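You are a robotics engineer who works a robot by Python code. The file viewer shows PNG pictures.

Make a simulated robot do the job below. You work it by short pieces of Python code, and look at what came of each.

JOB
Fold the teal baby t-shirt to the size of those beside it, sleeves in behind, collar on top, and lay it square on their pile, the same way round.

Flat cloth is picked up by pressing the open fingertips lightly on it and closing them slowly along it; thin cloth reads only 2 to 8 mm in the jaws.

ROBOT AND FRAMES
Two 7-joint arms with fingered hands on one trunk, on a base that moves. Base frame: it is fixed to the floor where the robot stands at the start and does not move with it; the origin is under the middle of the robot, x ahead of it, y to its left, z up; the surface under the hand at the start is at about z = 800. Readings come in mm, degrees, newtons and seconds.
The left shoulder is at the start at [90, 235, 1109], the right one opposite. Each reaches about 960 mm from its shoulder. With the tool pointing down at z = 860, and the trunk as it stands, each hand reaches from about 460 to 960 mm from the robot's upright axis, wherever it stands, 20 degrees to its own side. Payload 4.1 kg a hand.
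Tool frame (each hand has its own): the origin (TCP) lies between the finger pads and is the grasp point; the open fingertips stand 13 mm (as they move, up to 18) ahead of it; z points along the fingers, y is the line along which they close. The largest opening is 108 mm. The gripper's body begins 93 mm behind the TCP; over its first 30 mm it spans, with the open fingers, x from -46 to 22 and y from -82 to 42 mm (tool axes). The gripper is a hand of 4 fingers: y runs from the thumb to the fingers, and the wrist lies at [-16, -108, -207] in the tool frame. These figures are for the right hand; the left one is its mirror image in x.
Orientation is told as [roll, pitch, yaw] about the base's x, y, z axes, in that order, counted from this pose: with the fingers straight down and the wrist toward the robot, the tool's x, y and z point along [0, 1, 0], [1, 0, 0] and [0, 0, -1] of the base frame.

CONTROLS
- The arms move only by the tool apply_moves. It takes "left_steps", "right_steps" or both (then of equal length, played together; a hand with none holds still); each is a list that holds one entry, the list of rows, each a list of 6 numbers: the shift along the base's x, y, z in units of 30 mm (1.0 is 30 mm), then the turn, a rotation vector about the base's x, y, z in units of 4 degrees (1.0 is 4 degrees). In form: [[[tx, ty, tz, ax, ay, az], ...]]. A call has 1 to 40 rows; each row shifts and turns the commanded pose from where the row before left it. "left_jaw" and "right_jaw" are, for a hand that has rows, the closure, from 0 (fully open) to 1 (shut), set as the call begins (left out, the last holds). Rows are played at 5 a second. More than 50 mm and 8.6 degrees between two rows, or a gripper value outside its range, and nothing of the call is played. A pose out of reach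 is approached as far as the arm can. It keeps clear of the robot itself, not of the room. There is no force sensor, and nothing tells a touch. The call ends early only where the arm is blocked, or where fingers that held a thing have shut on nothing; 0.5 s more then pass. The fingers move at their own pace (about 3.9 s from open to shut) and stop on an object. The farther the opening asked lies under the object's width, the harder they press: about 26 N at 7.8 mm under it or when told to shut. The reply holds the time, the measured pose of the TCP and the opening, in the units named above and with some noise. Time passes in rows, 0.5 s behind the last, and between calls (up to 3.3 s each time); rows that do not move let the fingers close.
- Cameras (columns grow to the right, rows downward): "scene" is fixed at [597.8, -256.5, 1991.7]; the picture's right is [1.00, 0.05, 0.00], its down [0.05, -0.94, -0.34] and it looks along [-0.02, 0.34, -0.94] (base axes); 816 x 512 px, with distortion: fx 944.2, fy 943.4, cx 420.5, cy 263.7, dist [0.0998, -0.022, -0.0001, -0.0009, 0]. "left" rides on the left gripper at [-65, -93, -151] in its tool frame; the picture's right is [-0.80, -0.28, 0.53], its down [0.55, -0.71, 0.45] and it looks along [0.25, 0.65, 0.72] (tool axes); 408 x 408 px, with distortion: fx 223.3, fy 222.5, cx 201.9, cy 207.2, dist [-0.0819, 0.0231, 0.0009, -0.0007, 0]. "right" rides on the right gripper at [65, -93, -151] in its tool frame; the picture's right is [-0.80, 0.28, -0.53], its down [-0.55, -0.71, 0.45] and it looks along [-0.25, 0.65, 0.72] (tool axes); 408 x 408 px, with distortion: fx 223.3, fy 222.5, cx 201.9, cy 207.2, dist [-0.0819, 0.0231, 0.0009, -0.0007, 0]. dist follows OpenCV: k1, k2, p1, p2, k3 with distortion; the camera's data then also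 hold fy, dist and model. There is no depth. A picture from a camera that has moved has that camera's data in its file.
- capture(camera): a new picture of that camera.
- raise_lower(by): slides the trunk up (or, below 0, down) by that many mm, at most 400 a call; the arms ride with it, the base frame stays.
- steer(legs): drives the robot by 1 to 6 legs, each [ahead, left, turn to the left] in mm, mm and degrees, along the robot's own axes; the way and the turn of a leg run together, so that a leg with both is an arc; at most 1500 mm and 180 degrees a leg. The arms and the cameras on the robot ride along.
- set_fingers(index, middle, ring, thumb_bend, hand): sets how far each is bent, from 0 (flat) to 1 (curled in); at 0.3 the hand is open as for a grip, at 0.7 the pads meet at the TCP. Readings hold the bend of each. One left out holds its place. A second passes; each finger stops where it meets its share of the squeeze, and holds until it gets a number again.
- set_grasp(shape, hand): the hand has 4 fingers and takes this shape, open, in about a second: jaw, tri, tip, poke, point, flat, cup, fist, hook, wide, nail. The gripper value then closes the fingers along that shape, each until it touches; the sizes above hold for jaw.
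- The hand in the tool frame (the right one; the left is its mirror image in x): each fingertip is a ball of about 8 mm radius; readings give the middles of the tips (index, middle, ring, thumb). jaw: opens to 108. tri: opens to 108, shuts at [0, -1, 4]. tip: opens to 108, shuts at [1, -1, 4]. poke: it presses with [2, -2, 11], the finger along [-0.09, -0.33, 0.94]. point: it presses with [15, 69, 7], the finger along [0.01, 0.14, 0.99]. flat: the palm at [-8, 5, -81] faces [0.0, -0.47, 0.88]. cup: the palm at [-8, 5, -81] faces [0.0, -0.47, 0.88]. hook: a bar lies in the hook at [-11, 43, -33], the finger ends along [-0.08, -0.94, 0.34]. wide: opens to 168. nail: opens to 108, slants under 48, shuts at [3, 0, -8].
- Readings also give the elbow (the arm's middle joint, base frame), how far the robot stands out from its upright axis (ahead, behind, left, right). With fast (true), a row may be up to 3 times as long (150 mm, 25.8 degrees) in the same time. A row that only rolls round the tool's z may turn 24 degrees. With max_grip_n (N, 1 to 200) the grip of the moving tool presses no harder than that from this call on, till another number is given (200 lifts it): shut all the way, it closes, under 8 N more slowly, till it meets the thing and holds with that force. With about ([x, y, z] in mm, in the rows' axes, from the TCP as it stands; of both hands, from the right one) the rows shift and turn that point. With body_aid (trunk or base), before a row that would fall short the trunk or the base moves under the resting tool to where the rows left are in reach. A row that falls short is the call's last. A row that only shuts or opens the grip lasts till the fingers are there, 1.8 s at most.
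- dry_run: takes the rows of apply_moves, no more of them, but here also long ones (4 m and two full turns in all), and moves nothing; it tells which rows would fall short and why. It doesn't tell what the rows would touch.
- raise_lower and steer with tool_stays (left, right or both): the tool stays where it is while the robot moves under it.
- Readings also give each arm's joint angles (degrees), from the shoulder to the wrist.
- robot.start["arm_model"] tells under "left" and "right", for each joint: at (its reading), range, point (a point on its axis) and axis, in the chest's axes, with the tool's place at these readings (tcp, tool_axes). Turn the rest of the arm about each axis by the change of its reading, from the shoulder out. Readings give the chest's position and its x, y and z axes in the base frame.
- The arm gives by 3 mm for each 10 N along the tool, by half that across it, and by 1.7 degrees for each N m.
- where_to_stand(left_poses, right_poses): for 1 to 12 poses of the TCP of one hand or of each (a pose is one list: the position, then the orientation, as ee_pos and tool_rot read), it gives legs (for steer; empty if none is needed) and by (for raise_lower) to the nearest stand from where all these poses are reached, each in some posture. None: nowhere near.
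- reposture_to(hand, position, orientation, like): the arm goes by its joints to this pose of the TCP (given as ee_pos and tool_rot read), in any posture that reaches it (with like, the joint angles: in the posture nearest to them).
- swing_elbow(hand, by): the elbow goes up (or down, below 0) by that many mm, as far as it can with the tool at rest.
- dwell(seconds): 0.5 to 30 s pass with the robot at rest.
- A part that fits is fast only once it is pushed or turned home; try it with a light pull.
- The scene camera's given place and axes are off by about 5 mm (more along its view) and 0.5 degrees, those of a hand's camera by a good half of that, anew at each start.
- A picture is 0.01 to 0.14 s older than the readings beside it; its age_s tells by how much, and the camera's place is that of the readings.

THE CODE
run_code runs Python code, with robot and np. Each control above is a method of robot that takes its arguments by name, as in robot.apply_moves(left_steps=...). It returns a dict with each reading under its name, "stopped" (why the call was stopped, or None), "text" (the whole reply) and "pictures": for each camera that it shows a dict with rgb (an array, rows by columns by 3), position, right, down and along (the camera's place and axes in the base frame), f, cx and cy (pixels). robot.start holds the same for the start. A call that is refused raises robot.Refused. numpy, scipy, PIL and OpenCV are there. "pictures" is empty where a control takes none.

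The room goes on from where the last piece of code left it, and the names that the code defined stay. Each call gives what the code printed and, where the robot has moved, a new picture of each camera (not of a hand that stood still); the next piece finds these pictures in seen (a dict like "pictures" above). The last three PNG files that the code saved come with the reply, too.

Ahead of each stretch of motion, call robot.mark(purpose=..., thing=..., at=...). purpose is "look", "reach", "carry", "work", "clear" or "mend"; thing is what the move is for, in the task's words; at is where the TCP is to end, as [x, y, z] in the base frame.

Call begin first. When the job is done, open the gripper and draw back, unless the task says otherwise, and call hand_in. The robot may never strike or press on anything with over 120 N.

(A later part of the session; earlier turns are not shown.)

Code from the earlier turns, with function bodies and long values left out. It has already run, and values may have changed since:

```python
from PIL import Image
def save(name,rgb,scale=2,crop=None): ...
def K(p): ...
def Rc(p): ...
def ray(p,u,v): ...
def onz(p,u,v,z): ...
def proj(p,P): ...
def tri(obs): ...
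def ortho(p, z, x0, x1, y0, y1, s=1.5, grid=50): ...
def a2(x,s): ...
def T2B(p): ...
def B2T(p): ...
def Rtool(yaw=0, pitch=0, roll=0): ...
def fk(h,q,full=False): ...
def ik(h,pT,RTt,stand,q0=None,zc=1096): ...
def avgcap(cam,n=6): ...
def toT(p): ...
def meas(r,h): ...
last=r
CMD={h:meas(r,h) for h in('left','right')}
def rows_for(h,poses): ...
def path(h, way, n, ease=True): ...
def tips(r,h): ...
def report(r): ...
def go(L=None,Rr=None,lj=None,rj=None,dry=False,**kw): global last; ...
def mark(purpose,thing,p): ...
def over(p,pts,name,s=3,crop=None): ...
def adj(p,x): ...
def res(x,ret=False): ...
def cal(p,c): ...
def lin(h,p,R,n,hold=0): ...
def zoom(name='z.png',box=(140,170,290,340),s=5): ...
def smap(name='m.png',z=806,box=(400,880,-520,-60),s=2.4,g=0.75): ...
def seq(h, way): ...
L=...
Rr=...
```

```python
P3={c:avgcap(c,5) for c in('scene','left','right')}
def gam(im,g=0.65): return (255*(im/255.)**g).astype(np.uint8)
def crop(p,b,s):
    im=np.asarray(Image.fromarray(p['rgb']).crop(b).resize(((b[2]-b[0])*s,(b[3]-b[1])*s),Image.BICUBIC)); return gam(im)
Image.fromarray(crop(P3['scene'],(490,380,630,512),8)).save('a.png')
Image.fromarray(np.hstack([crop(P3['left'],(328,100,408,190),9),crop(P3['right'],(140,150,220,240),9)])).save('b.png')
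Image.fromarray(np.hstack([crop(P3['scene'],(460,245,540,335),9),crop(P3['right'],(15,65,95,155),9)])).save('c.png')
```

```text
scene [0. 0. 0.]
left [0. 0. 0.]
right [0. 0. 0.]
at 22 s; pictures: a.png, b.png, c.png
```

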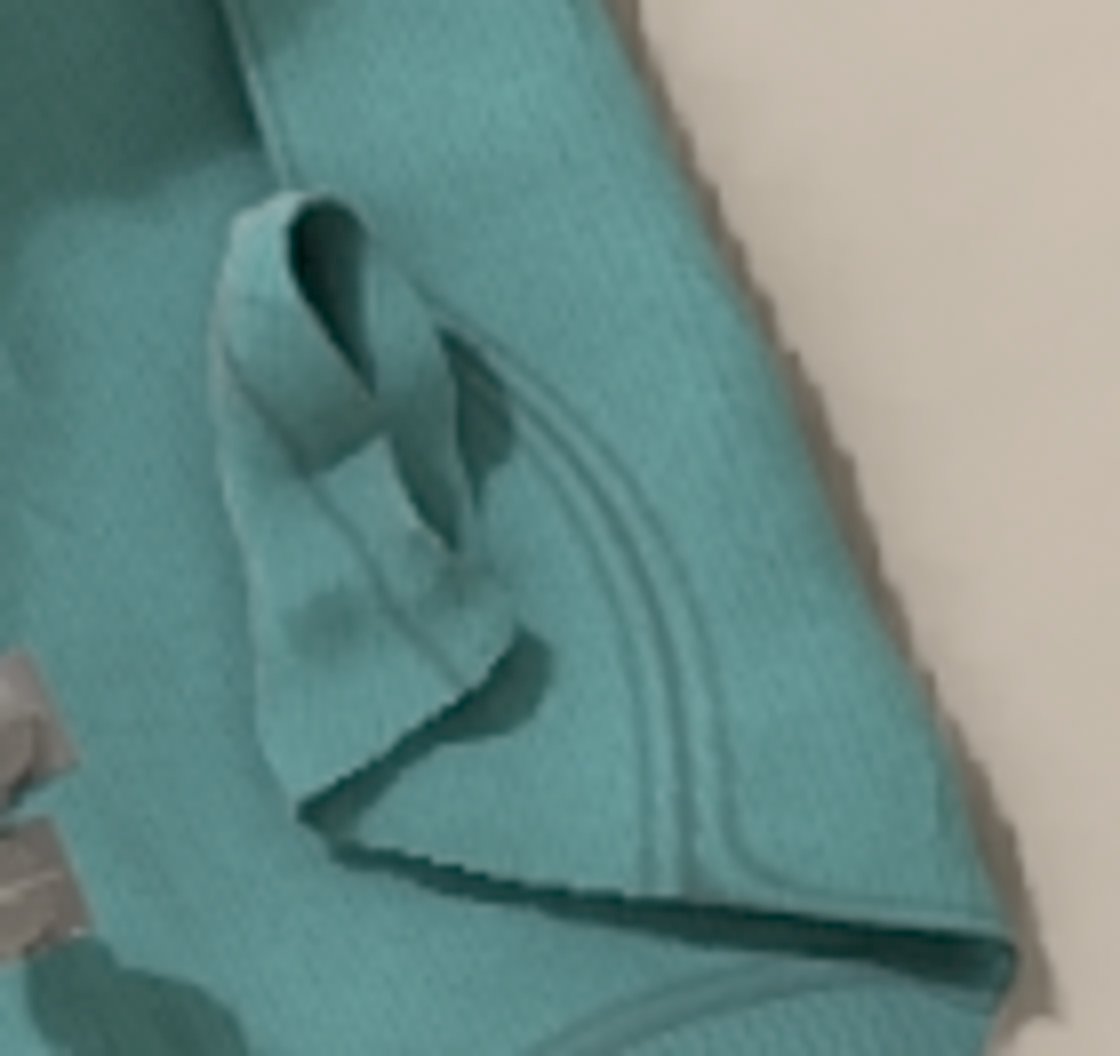

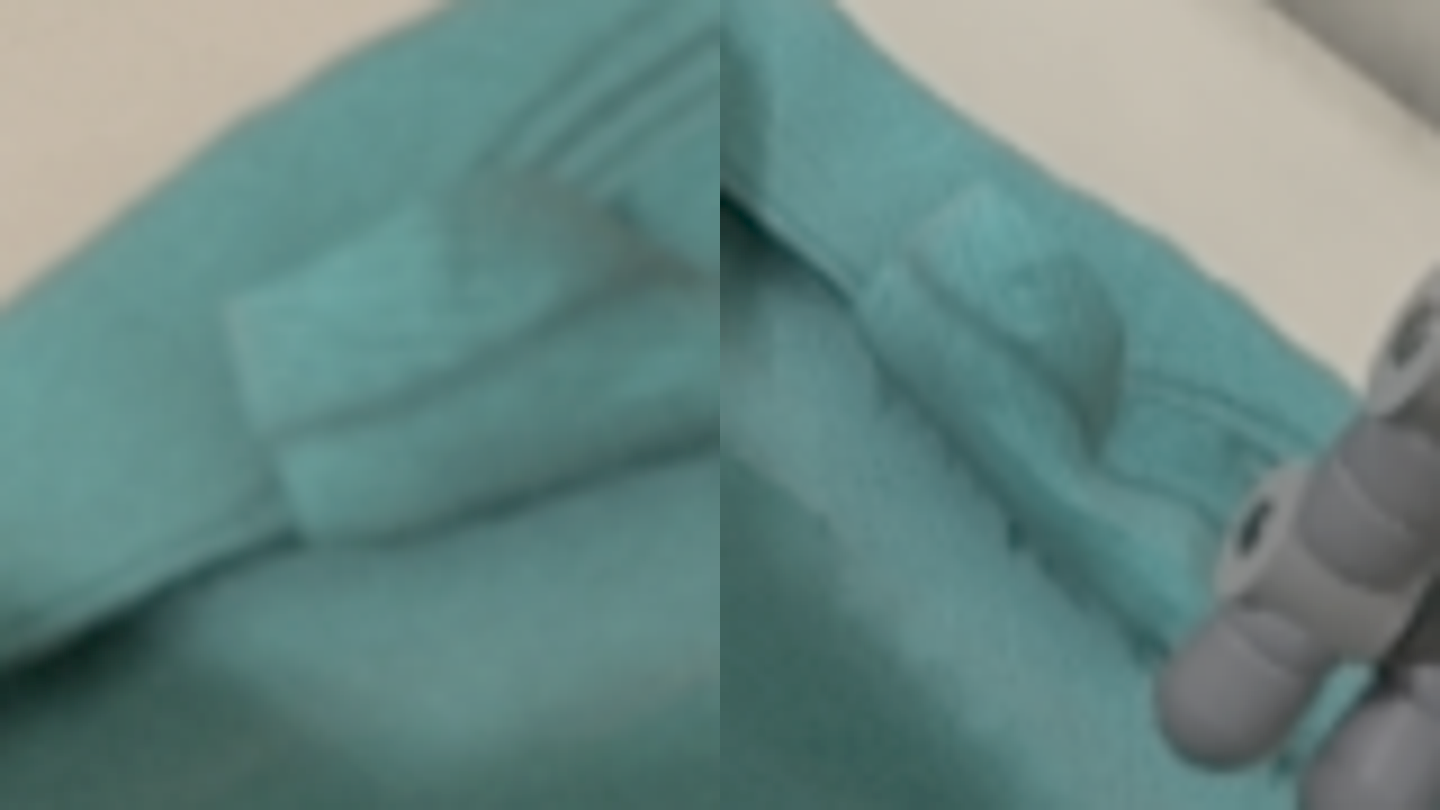

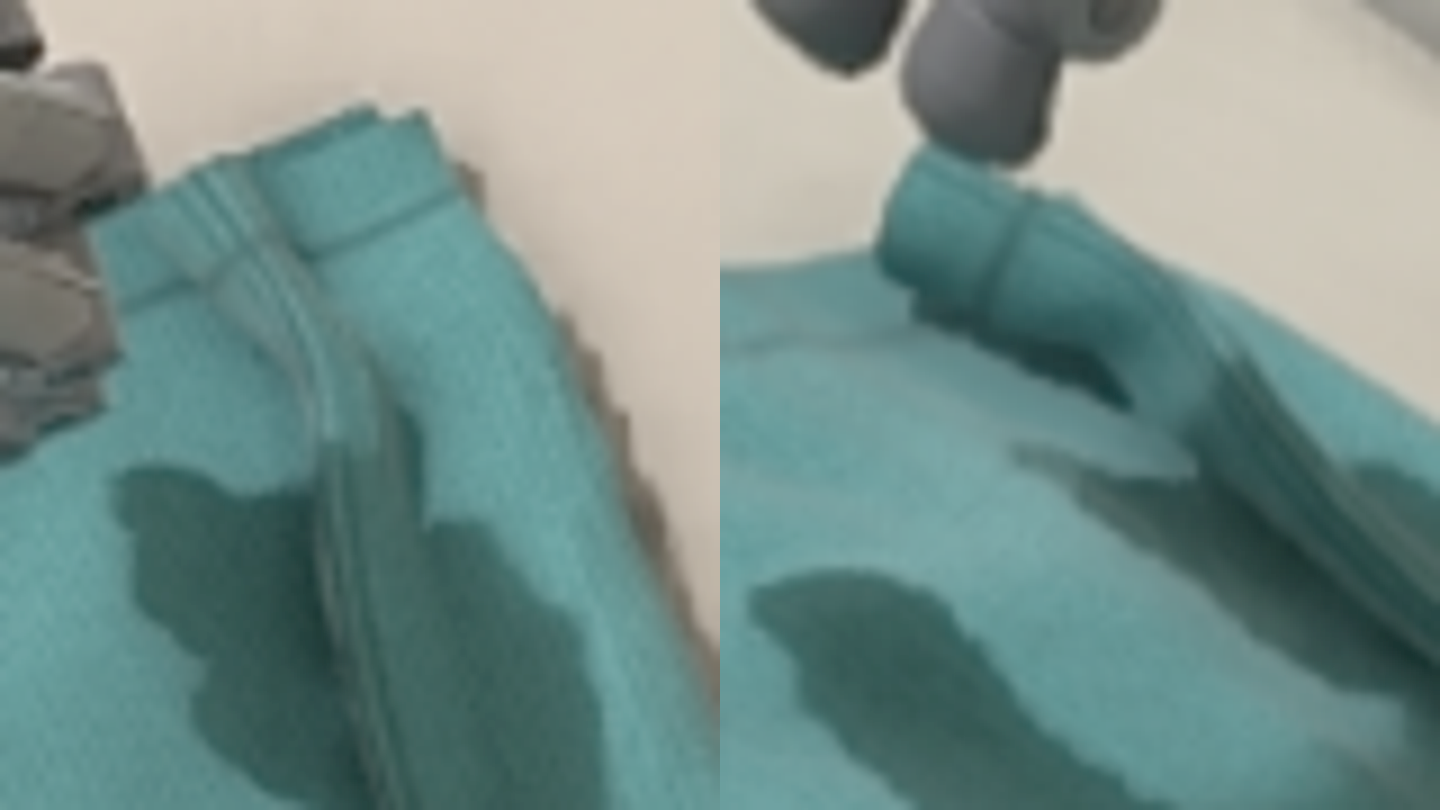

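```python
C3={c:cal(P3[c],c) for c in P3}
def o_(c,b,s,x,y): return (C3[c],b[0]+a2(x,s),b[1]+a2(y,s))
bs=(490,380);bl=(328,100);br=(140,150)
print('cuff underarm corner',tri([o_('scene',bs,8,300,195),o_('left',bl,9,225,297),o_('right',br,9,975-720,180)]))
print('armpit',tri([o_('left',bl,9,300,535),o_('right',br,9,860-720,310)]))
print('cuff dent',tri([o_('scene',bs,8,310,472),o_('right',br,9,1097-720,462)]))
print('hem curl top',tri([o_('scene',(460,245),9,205,172),o_('right',(15,65),9,925-720,148)]))
print('hem curl seam',tri([o_('scene',(460,245),9,250,250),o_('right',(15,65),9,1035-720,198)]))
for nm,(x,y) in {'tip':(520,628),'hook crease top edge':(300,815),'shoulder fold':(1015,945)}.items():
    print(nm,[onz(*o_('scene',bs,8,x,y),z).round(1) for z in(808,818)])
```

```text
cuff underarm corner (array([ 646.8, -308.9,  840.5]), [0.5, 1.0, 0.7])
armpit (array([ 642. , -306.3,  813.3]), [0.1, 0.1])
cuff dent (array([ 634.2, -346.1,  820. ]), [0.2, 0.2])
hem curl top (array([ 669.6, -114.8,  823.3]), [0.2, 0.2])
hem curl seam (array([ 670.6, -129.6,  826.2]), [0.1, 0.1])
tip [array([ 656.8, -378. ,  808. ]), array([ 654.9, -378.8,  818. ])]
hook crease top edge [array([ 613.9, -391.5,  808. ]), array([ 612.4, -392.2,  818. ])]
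shoulder fold [array([ 706.8, -447.7,  808. ]), array([ 704.5, -448. ,  818. ])]
at 22 s; pictures: none, as the robot has not moved
```

```python
mark('mend','smooth the curled cuff and hem of the teal t-shirt',(545,-338,830))
def chain(h,parts):
    keep=CMD[h]; out=[]
    for way,n,e in parts:
        out+=path(h,way,n,ease=e); CMD[h]=(np.array(way[-1][0],float),way[-1][1])
    CMD[h]=keep; return out
L=chain('left',[([((650,-141,862),Rtool(0,0)),((676,-140,850),Rtool(0,-13)),((677,-140,831),Rtool(0,-15))],11,True),([((640,-140,829),Rtool(0,-15)),((612,-140,829),Rtool(0,-15)),((575,-141,845),Rtool(0,-8))],15,True)])
Rr=chain('right',[([((610,-345,872),Rtool(0,0)),((655,-338,858),Rtool(0,-13)),((657,-338,830),Rtool(0,-15))],11,True),([((600,-338,830),Rtool(0,-15)),((552,-342,828),Rtool(0,-15)),((510,-352,846),Rtool(0,-8))],15,True)])
go(L,Rr,dry=True)
r=go(L,Rr)
p=smap()
zoom(box=(110,100,408,380),s=3)
```

```text
every row is in reach
left fingertips at the last pose, as now bent (base frame): [[604.0, 114.0, 838.0], [596.0, 132.0, 838.0], [589.0, 147.0, 841.0], [557.0, 104.0, 846.0]]
right fingertips at the last pose, as now bent (base frame): [[626.0, -88.0, 839.0], [633.0, -104.0, 840.0], [641.0, -120.0, 844.0], [588.0, -116.0, 847.0]]
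t 27.6 stopped None
left pos [ 573.7 -139.7  845.7] err [-1.3  1.3  0.7] roterr [ 0.1 -0.  -0. ] w 31.6 bend [0.59, 0.59, 0.59, 0.58] q [47.6, 61.1, -49.9, 130.3, 48.7, -88.6, 71.8]
   tips tool [[-8.8, 22.1, 3.9], [10.5, 23.3, 4.3], [27.6, 22.9, 1.3], [1.3, -24.1, 2.7]] 
   tips table [[595.0, -148.5, 838.7], [596.2, -129.2, 838.2], [596.2, -112.1, 841.3], [549.5, -138.4, 846.4]]
right pos [ 508.6 -350.8  847.6] err [-1.4  1.2  1.6] roterr [ 0.1 -0.1 -0.1] w 32.0 bend [0.58, 0.59, 0.59, 0.57] q [106.0, 34.7, -99.6, 109.6, -109.2, 66.8, -76.4]
   tips tool [[8.8, 22.7, 5.2], [-8.9, 23.3, 3.6], [-27.3, 22.5, 0.3], [-0.6, -24.3, 3.3]] 
   tips table [[530.4, -342.0, 839.3], [531.1, -359.7, 840.8], [530.8, -378.1, 844.2], [484.0, -351.3, 847.7]]
scene [0. 0. 0.]
at 28 s; pictures: scene, right, left, m.png, z.png
```

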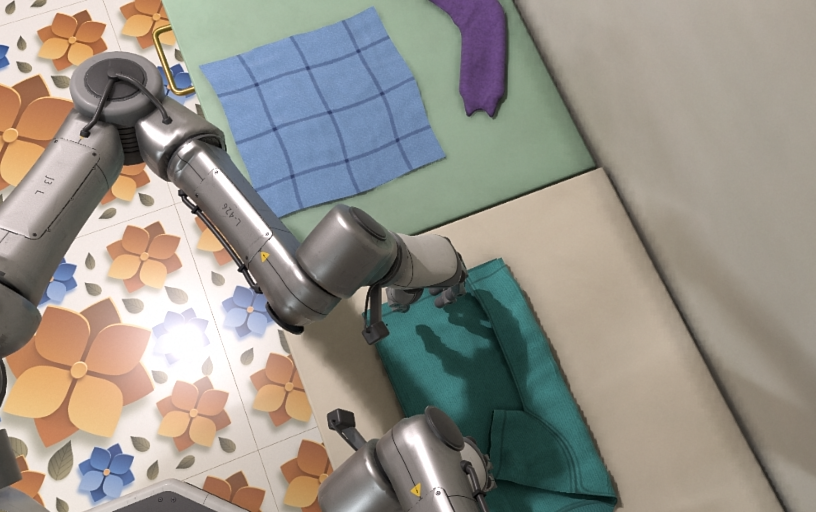

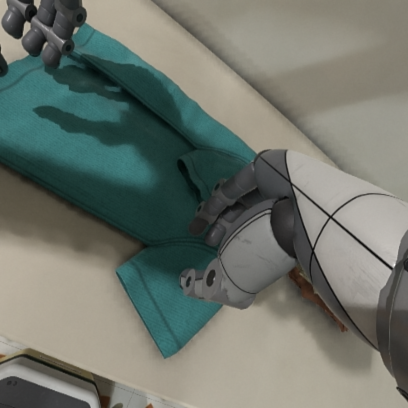

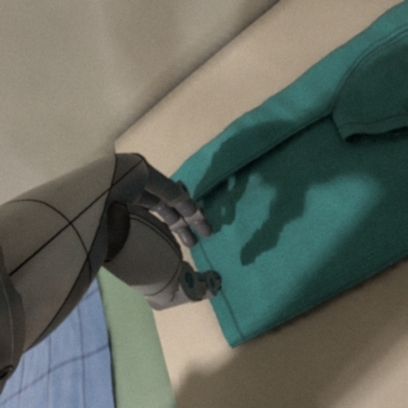

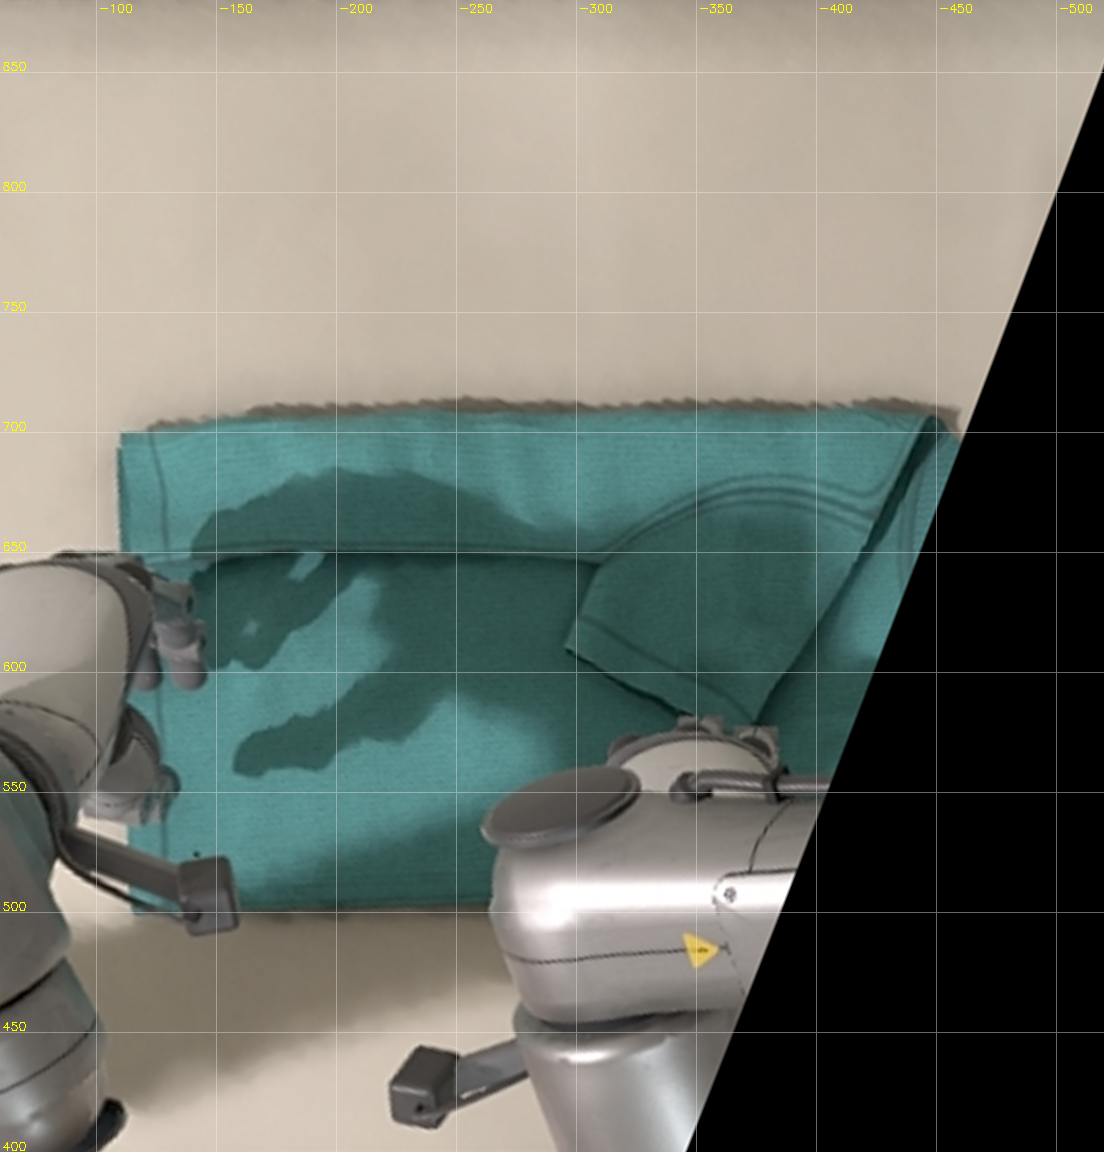

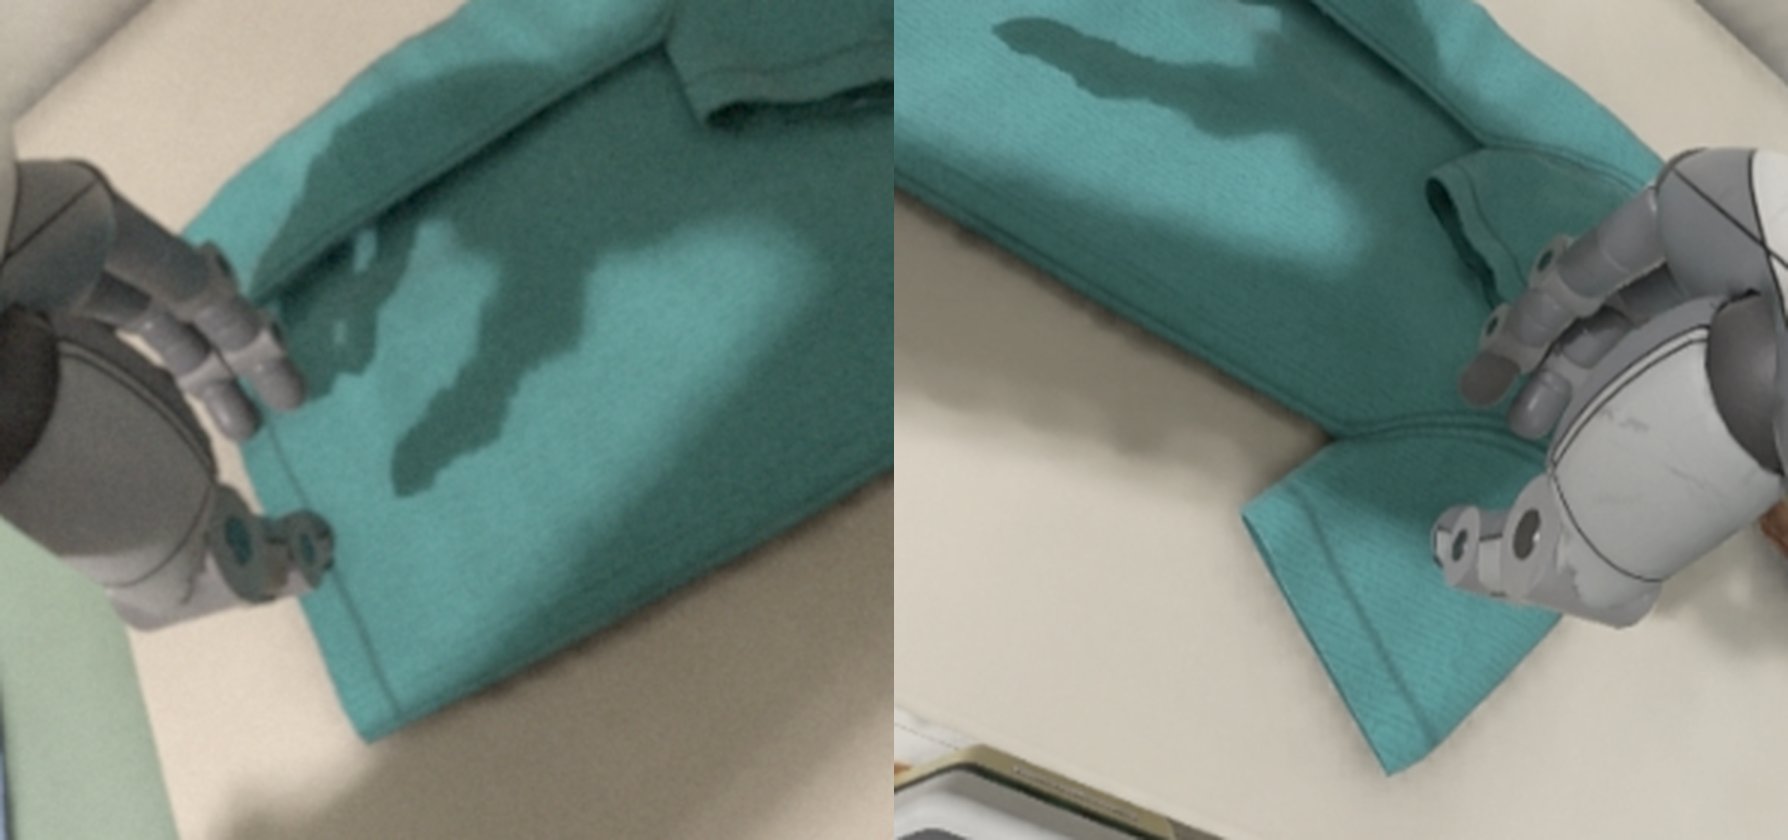

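```python
P4={c:cal(avgcap(c,4),c) for c in('left','right')}
Image.fromarray(gam(np.hstack([ortho(P4['left'],803,400,740,-330,-80,2.6),ortho(P4['right'],803,400,740,-480,-180,2.6)]),0.75)).save('a.png')
```

```text
left [0. 0. 0.]
right [0. 0. 0.]
at 28 s; pictures: a.png
```

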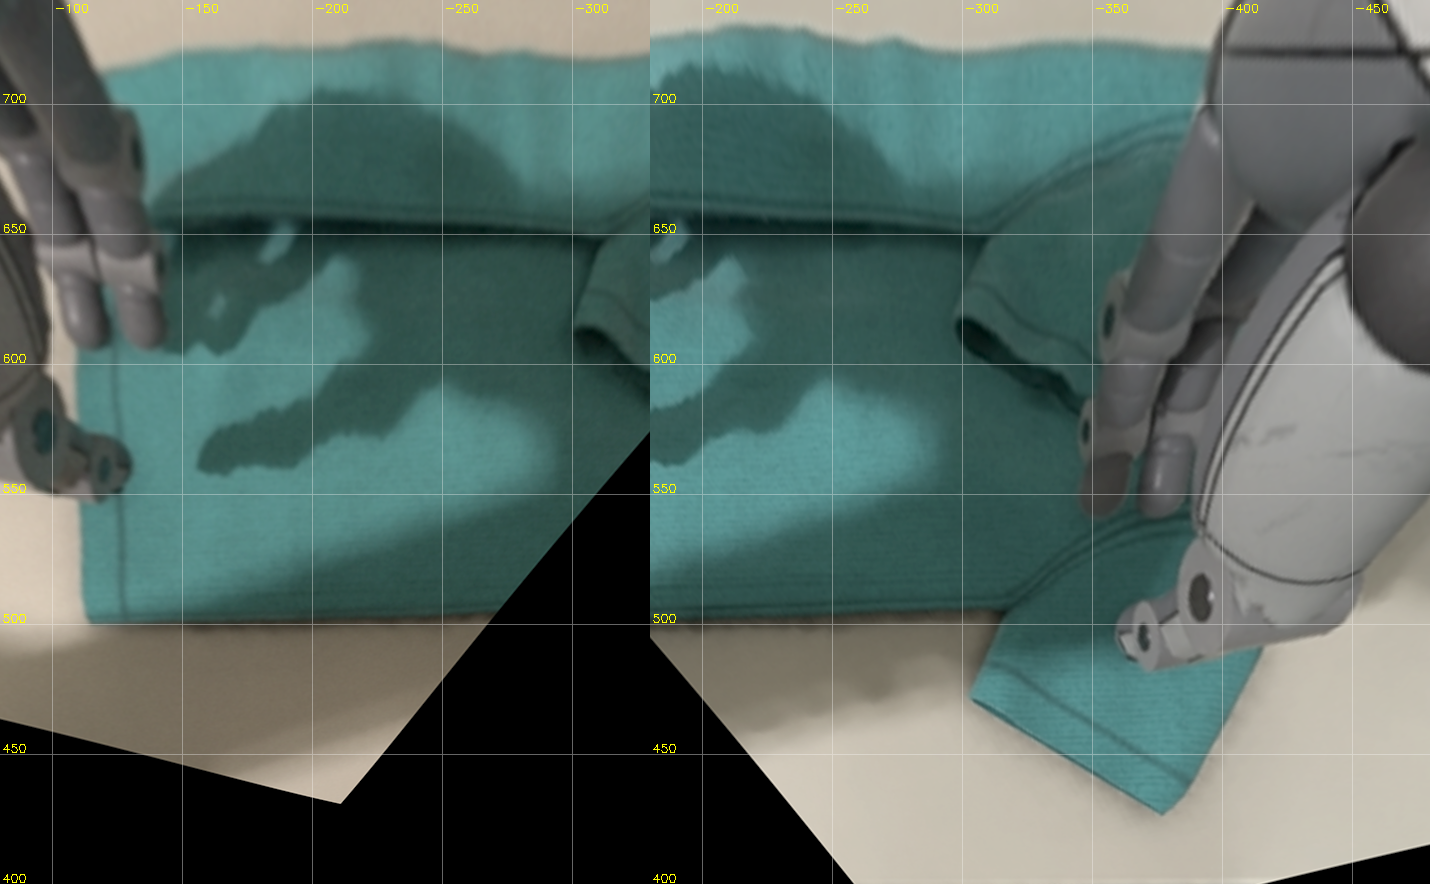

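```python
mark('reach','near side and sleeve of the teal t-shirt',(464,-369,812))
L=path('left',[((529,-143,832),Rtool(0,0.5)),((524.5,-143,811.7),Rtool(0,1.5))],9)
Rr=path('right',[((469,-367,832),Rtool(0,0.5)),((464.3,-369,810.7),Rtool(0,1.5))],9)
go(L,Rr,dry=True)
r=go(L,Rr,lj=0.775,rj=0.75)
zoom()
```

```text
every row is in reach
left fingertips at the last pose, as now bent (base frame): [[559.0, 92.0, 809.0], [551.0, 109.0, 809.0], [544.0, 124.0, 812.0], [513.0, 81.0, 809.0]]
right fingertips at the last pose, as now bent (base frame): [[592.0, -122.0, 807.0], [600.0, -138.0, 808.0], [607.0, -155.0, 812.0], [554.0, -151.0, 808.0]]
t 29.8 stopped None
left pos [ 522.5 -142.8  813.9] err [-2.   0.2  2.2] roterr [0.  0.2 0. ] w 23.4 bend [0.61, 0.61, 0.61, 0.62] q [36.4, 62.4, -53.6, 141.0, 27.4, -87.3, 78.5]
   tips tool [[-7.4, 20.2, 4.0], [10.6, 19.9, 3.7], [27.0, 19.7, 0.3], [0.8, -20.2, 3.1]] 
   tips table [[542.8, -150.2, 810.4], [542.5, -132.2, 810.7], [542.2, -115.8, 814.0], [502.4, -142.0, 810.3]]
right pos [ 462.2 -367.7  814.2] err [-2.1  1.3  3.5] roterr [ 0.2 -0.1  0. ] w 28.1 bend [0.6, 0.61, 0.6, 0.59] q [105.3, 29.5, -102.7, 123.3, -125.7, 76.7, -54.4]
   tips tool [[7.9, 20.6, 4.1], [-9.1, 21.0, 3.7], [-26.8, 22.1, -0.2], [-1.2, -20.3, 3.2]] 
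   tips table [[482.9, -359.8, 810.7], [483.3, -376.8, 811.1], [484.3, -394.5, 814.9], [442.0, -368.9, 810.4]]
at 30 s; pictures: scene, right, left, z.png
```

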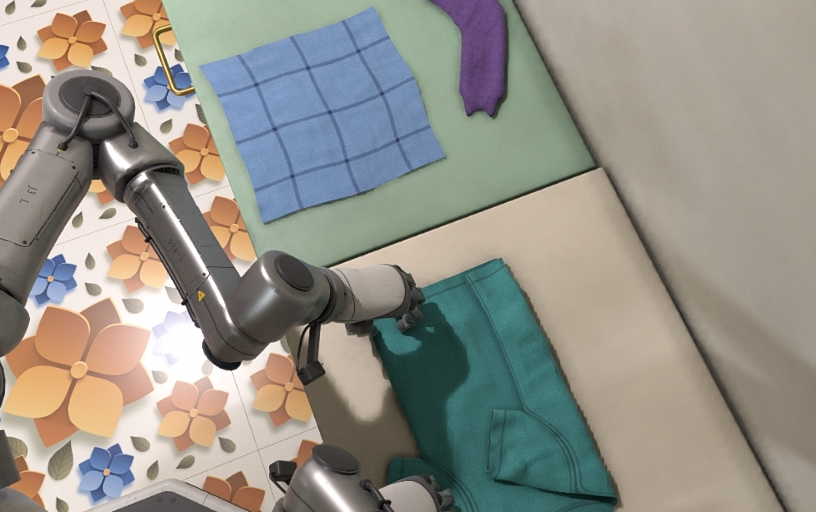

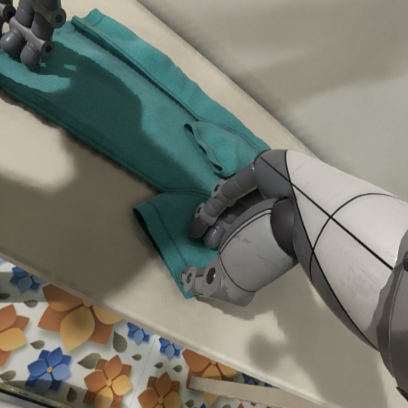

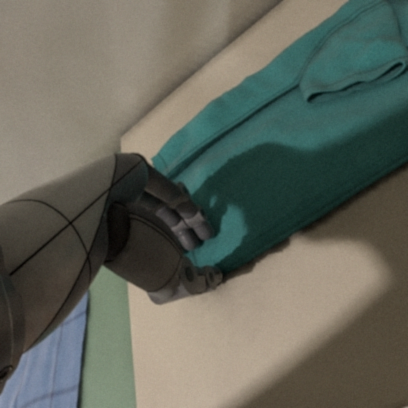

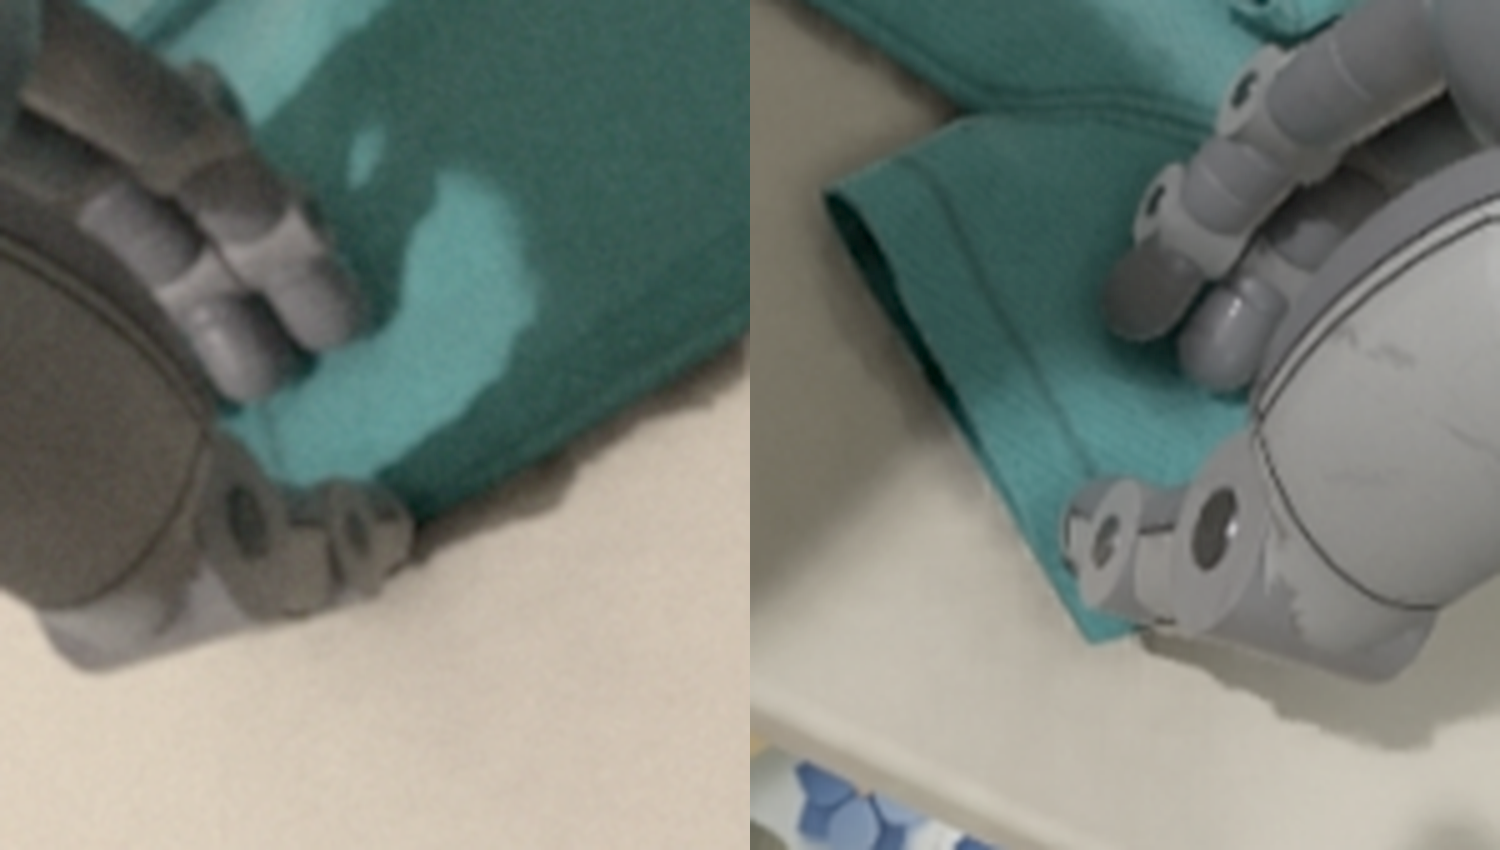

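```python
mark('work','pinch the near side and sleeve of the teal t-shirt',(479,-369,812))
L=lin('left',(537.5,-143,811.9),Rtool(0,1.5),5,2)
Rr=lin('right',(479,-369,810.9),Rtool(0,1.5),5,2)
r=go(L,Rr,lj=1,rj=1)
mark('work','fold the near side and sleeve of the teal t-shirt in',(560,-369,890))
L=path('left',[((541,-143,820),Rtool(0,-1)),((555,-143,833),Rtool(0,-12))],9)
Rr=path('right',[((496,-369,836),Rtool(0,-1)),((560,-369,890),Rtool(0,-12))],9)
r=go(L,Rr)
zoom(box=(110,100,408,380),s=3)
save('s.png',robot.capture(camera='scene')['pictures']['scene']['rgb'],3,(300,200,720,512))
```

```text
t 31.7 stopped None
left pos [ 535.8 -142.5  814.3] err [-1.7  0.5  2.4] roterr [-0.2 -0.1  0.1] w 0.0 bend [0.68, 0.7, 0.72, 0.7] q [37.2, 61.9, -53.2, 138.9, 28.0, -86.2, 77.5]
   tips tool [[-8.3, 4.8, 5.7], [7.8, 5.2, 4.7], [27.0, -0.5, 0.7], [-1.4, -7.5, 5.3]] 
   tips table [[540.8, -150.8, 808.8], [541.2, -134.7, 809.7], [535.3, -115.5, 813.5], [528.5, -143.9, 808.8]]
right pos [ 477.6 -368.3  813.6] err [-1.4  0.7  2.7] roterr [ 0.2 -0.1 -0.1] w 0.0 bend [0.71, 0.72, 0.72, 0.67] q [105.1, 30.5, -103.1, 121.1, -125.6, 74.8, -56.8]
   tips tool [[9.3, 2.2, 3.3], [-11.8, -1.1, 1.9], [-27.4, 0.5, 1.0], [0.8, -8.3, 2.5]] 
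   tips table [[479.9, -359.0, 810.4], [476.5, -380.1, 811.6], [478.0, -395.7, 812.5], [469.3, -367.5, 810.9]]
t 34.1 stopped None
left pos [ 553.7 -142.6  833.8] err [-1.3  0.4  0.8] roterr [0.  0.  0.1] w 0.0 bend [0.67, 0.7, 0.72, 0.7] q [47.1, 61.1, -50.2, 131.4, 51.8, -90.1, 72.9]
   tips tool [[-8.3, 4.8, 5.7], [7.6, 6.1, 4.6], [27.0, -0.5, 0.7], [-1.4, -7.5, 5.3]] 
   tips table [[557.3, -150.9, 827.2], [558.7, -135.0, 828.0], [553.1, -115.6, 833.2], [545.3, -144.0, 830.2]]
right pos [ 559.6 -368.4  890.8] err [-0.4  0.6  0.8] roterr [ 0.   0.1 -0.1] w 3.1 bend [0.68, 0.71, 0.71, 0.65] q [107.1, 39.8, -99.1, 99.8, -97.2, 63.9, -94.8]
   tips tool [[10.7, 4.8, 4.8], [-10.0, 2.4, 3.7], [-28.0, 4.1, 0.2], [0.3, -7.8, 0.5]] 
   tips table [[563.3, -357.7, 885.1], [561.1, -378.4, 886.7], [563.5, -396.4, 889.7], [551.9, -368.1, 891.9]]
at 34 s; pictures: scene, right, left, z.png, s.png
```

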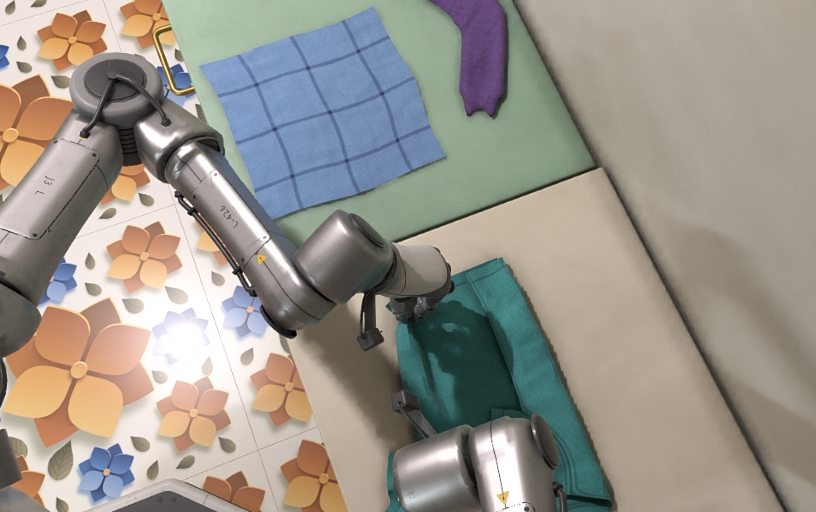

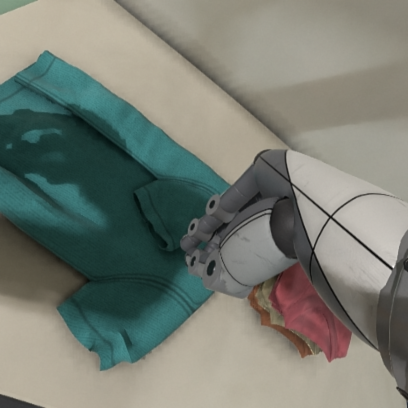

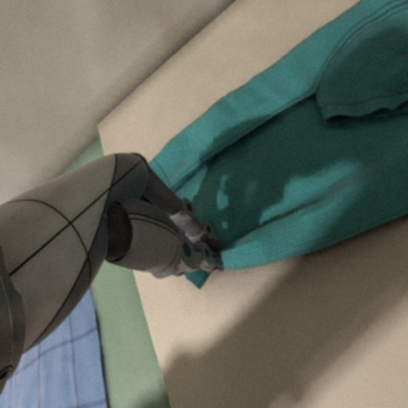

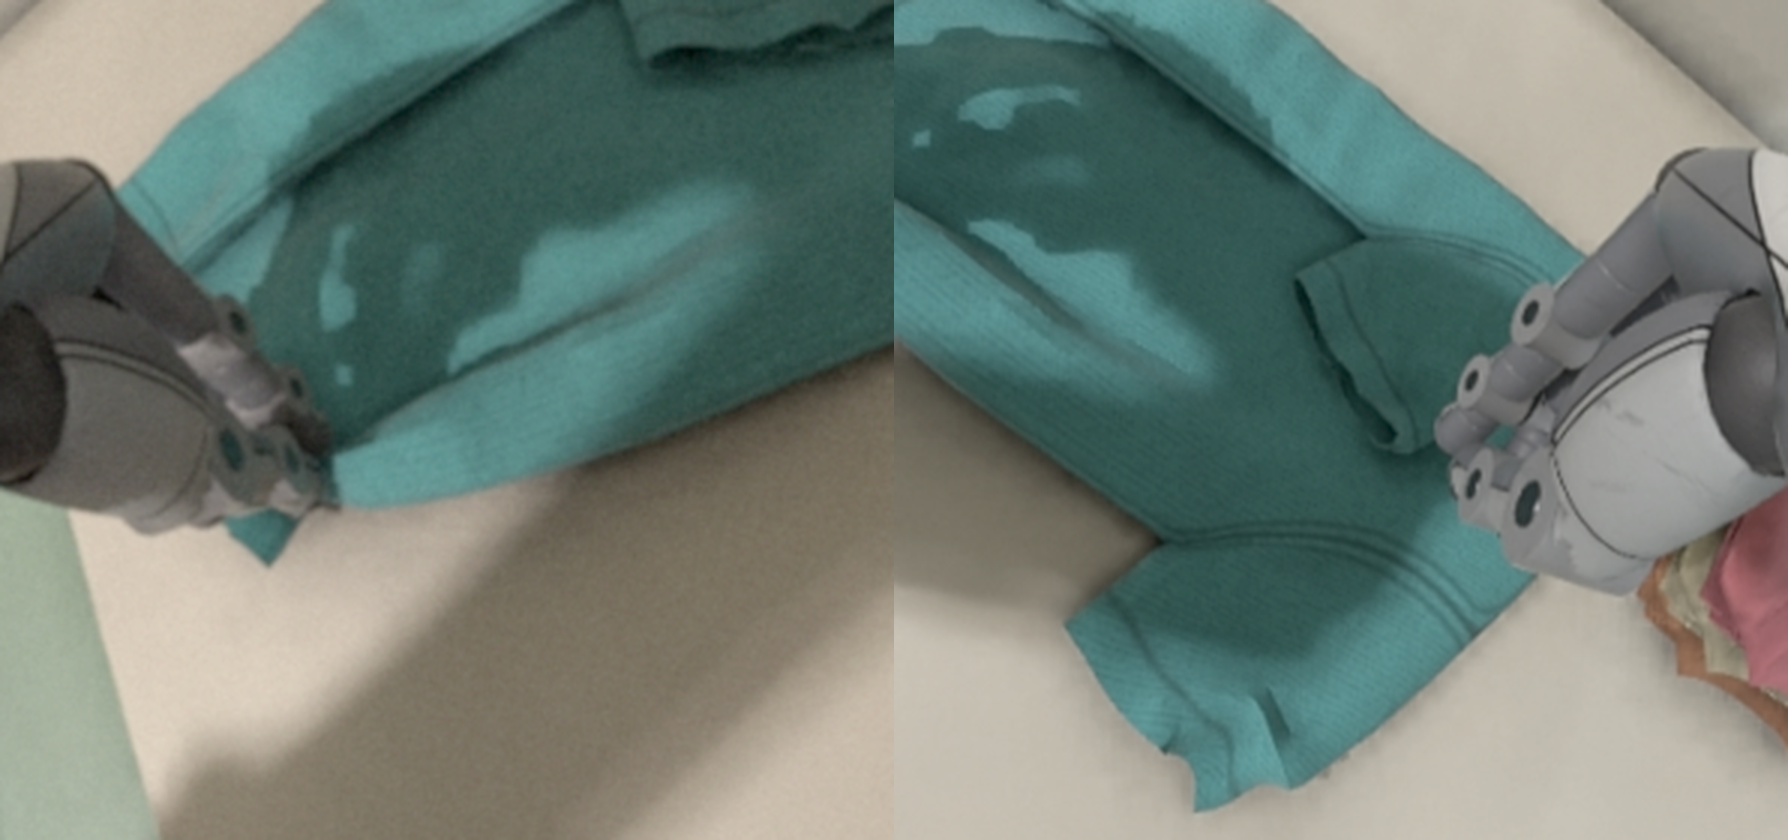

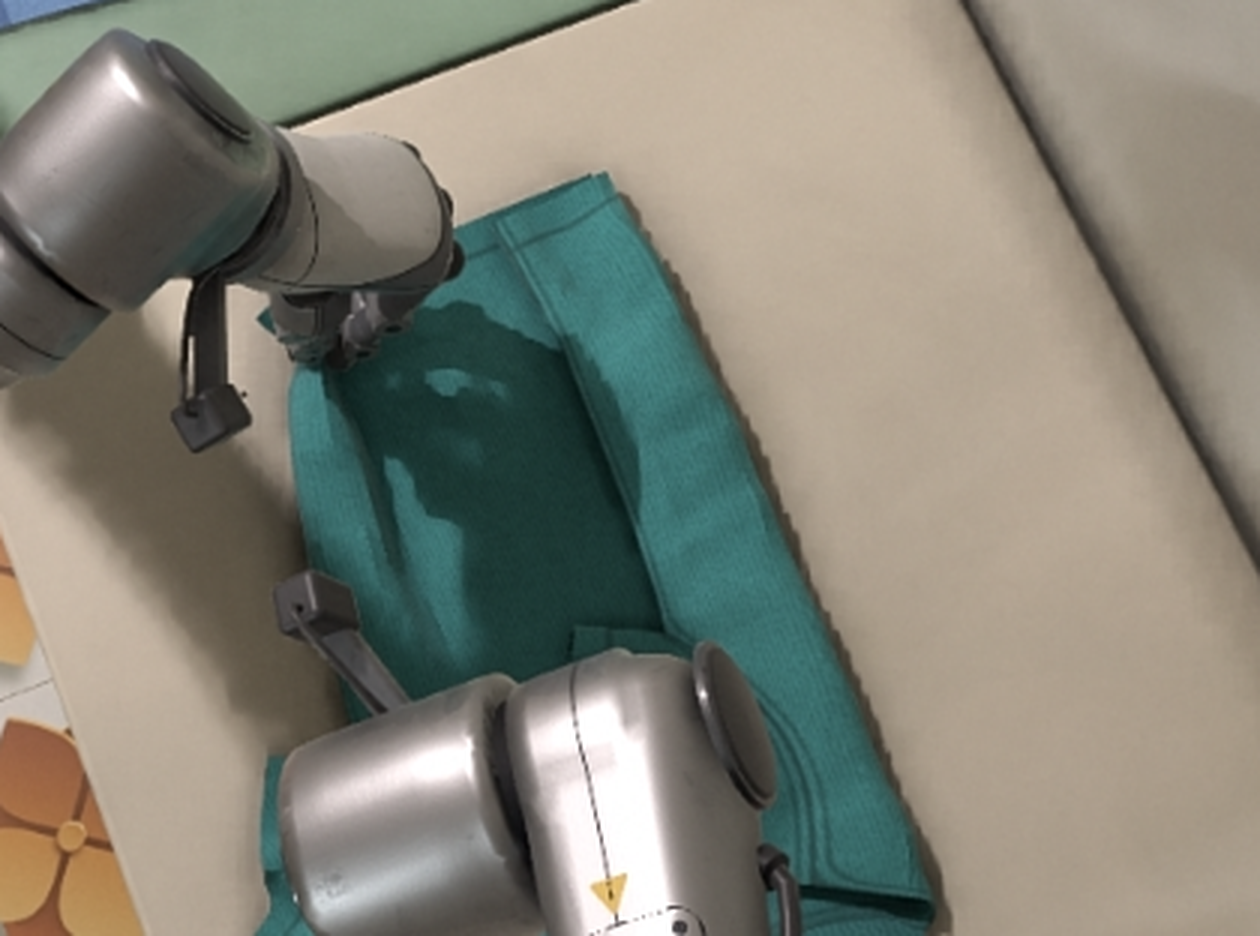

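```python
P5={c:cal(avgcap(c,4),c) for c in('scene','right')}
Image.fromarray(gam(np.hstack([ortho(P5['scene'],804,400,740,-430,-180,3),ortho(P5['right'],804,400,740,-480,-230,3)]),0.75)).save('a.png')
Image.fromarray(crop(P5['right'],(40,260,200,390),8)).save('b.png')
```

```text
scene [0. 0. 0.]
right [0. 0. 0.]
at 34 s; pictures: a.png, b.png
```

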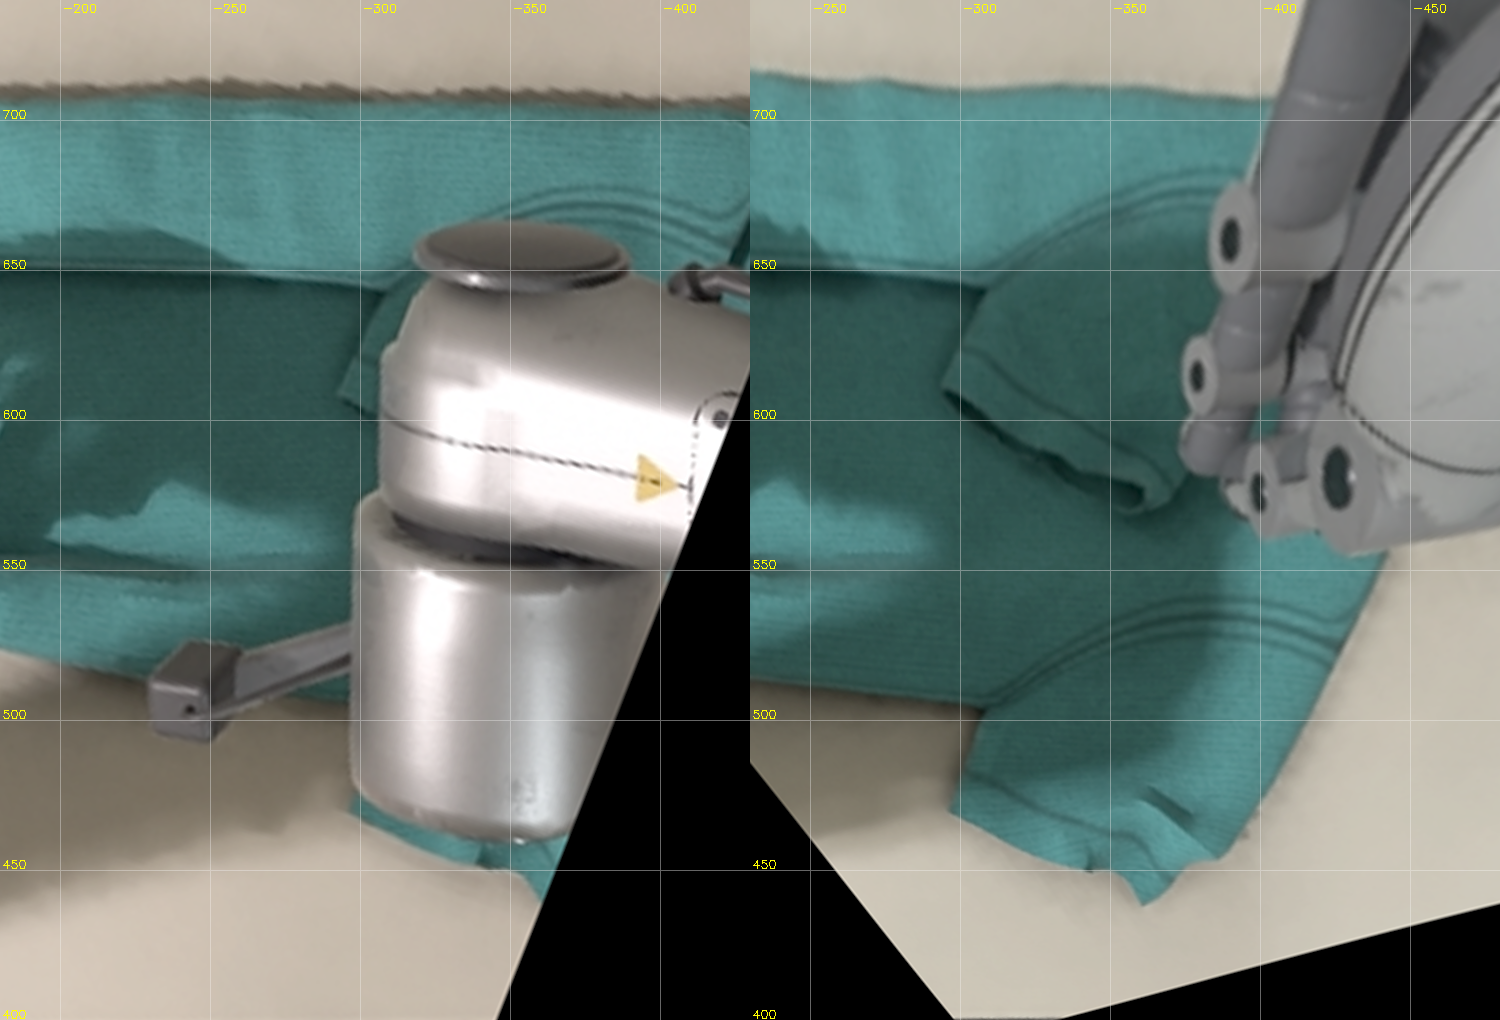

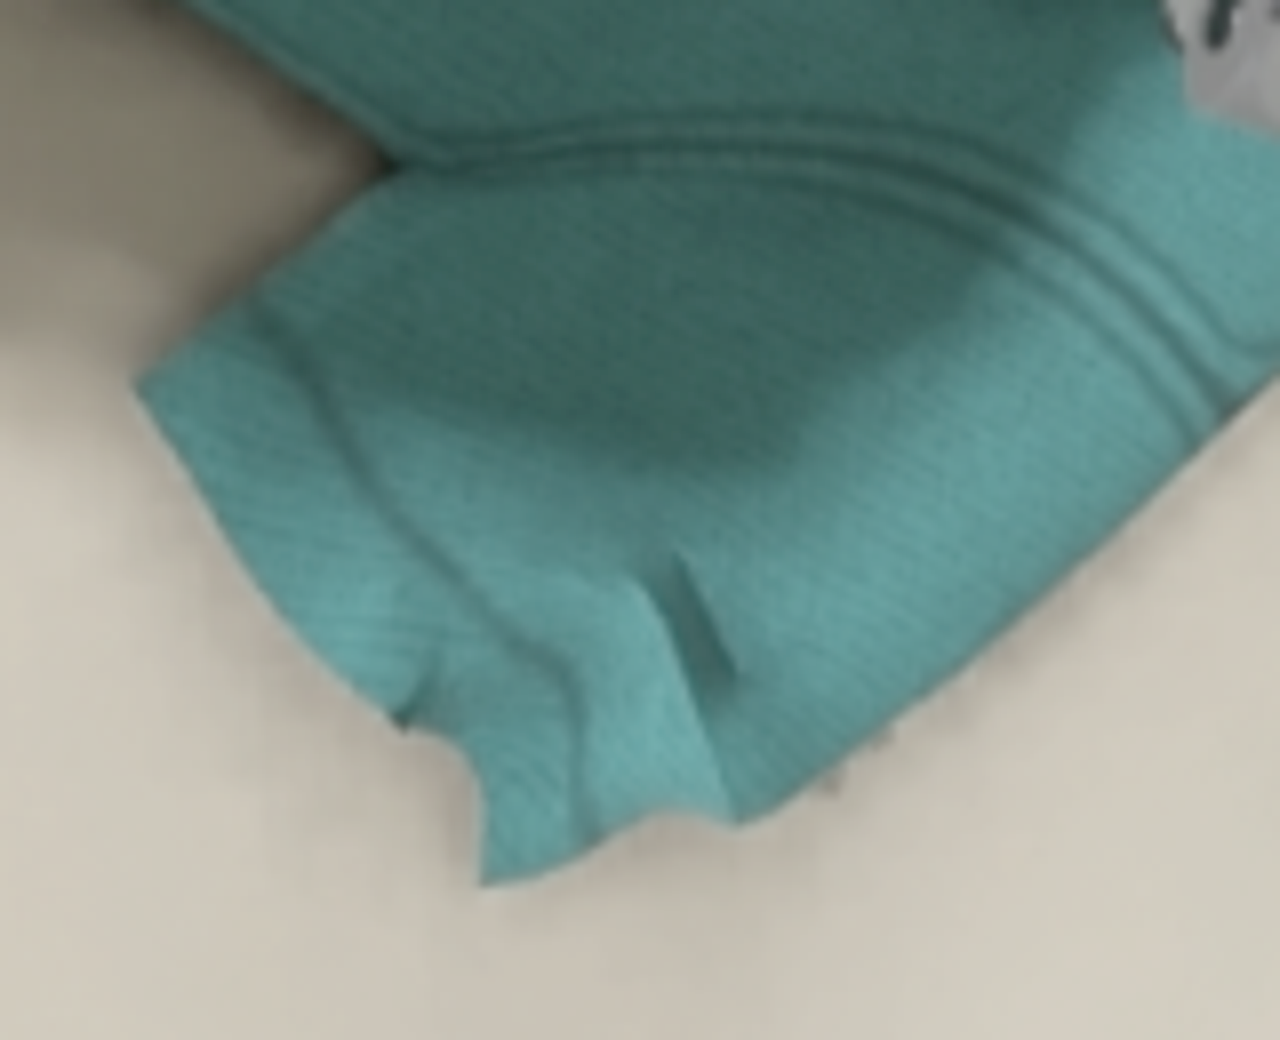

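```python
mark('mend','near sleeve of the teal t-shirt',(479,-361,812))
Rr=path('right',[((490,-362,848),Rtool(0,-1)),((479.5,-361,828),Rtool(0,1)),((479.5,-361,810.0),Rtool(0,1.5))],11)
r=go(None,Rr,rj=0.665)
zoom()
```

```text
t 36.8 stopped None
left pos [ 553.3 -142.7  833.8] err [-1.7  0.3  0.8] roterr [0.  0.  0.1] w 0.0 bend [0.67, 0.7, 0.72, 0.7] q [47.1, 61.1, -50.3, 131.3, 51.8, -90.2, 72.8]
   tips tool [[-8.3, 4.8, 5.7], [7.6, 6.1, 4.6], [27.0, -0.5, 0.7], [-1.4, -7.5, 5.3]] 
   tips table [[556.8, -151.0, 827.2], [558.3, -135.1, 828.0], [552.6, -115.7, 833.2], [544.8, -144.1, 830.2]]
right pos [ 478.2 -360.4  814. ] err [-1.3  0.6  4. ] roterr [-0.   0.1  0. ] w 36.3 bend [0.56, 0.57, 0.56, 0.56] q [106.2, 29.2, -103.6, 120.0, -124.5, 74.0, -56.6]
   tips tool [[9.2, 26.5, 5.0], [-10.5, 25.9, 5.3], [-27.9, 26.2, 0.5], [-1.9, -26.2, 2.5]] 
   tips table [[504.8, -351.2, 809.6], [504.2, -370.9, 809.3], [504.4, -388.3, 814.1], [452.1, -362.3, 810.9]]
at 37 s; pictures: scene, right, z.png
```

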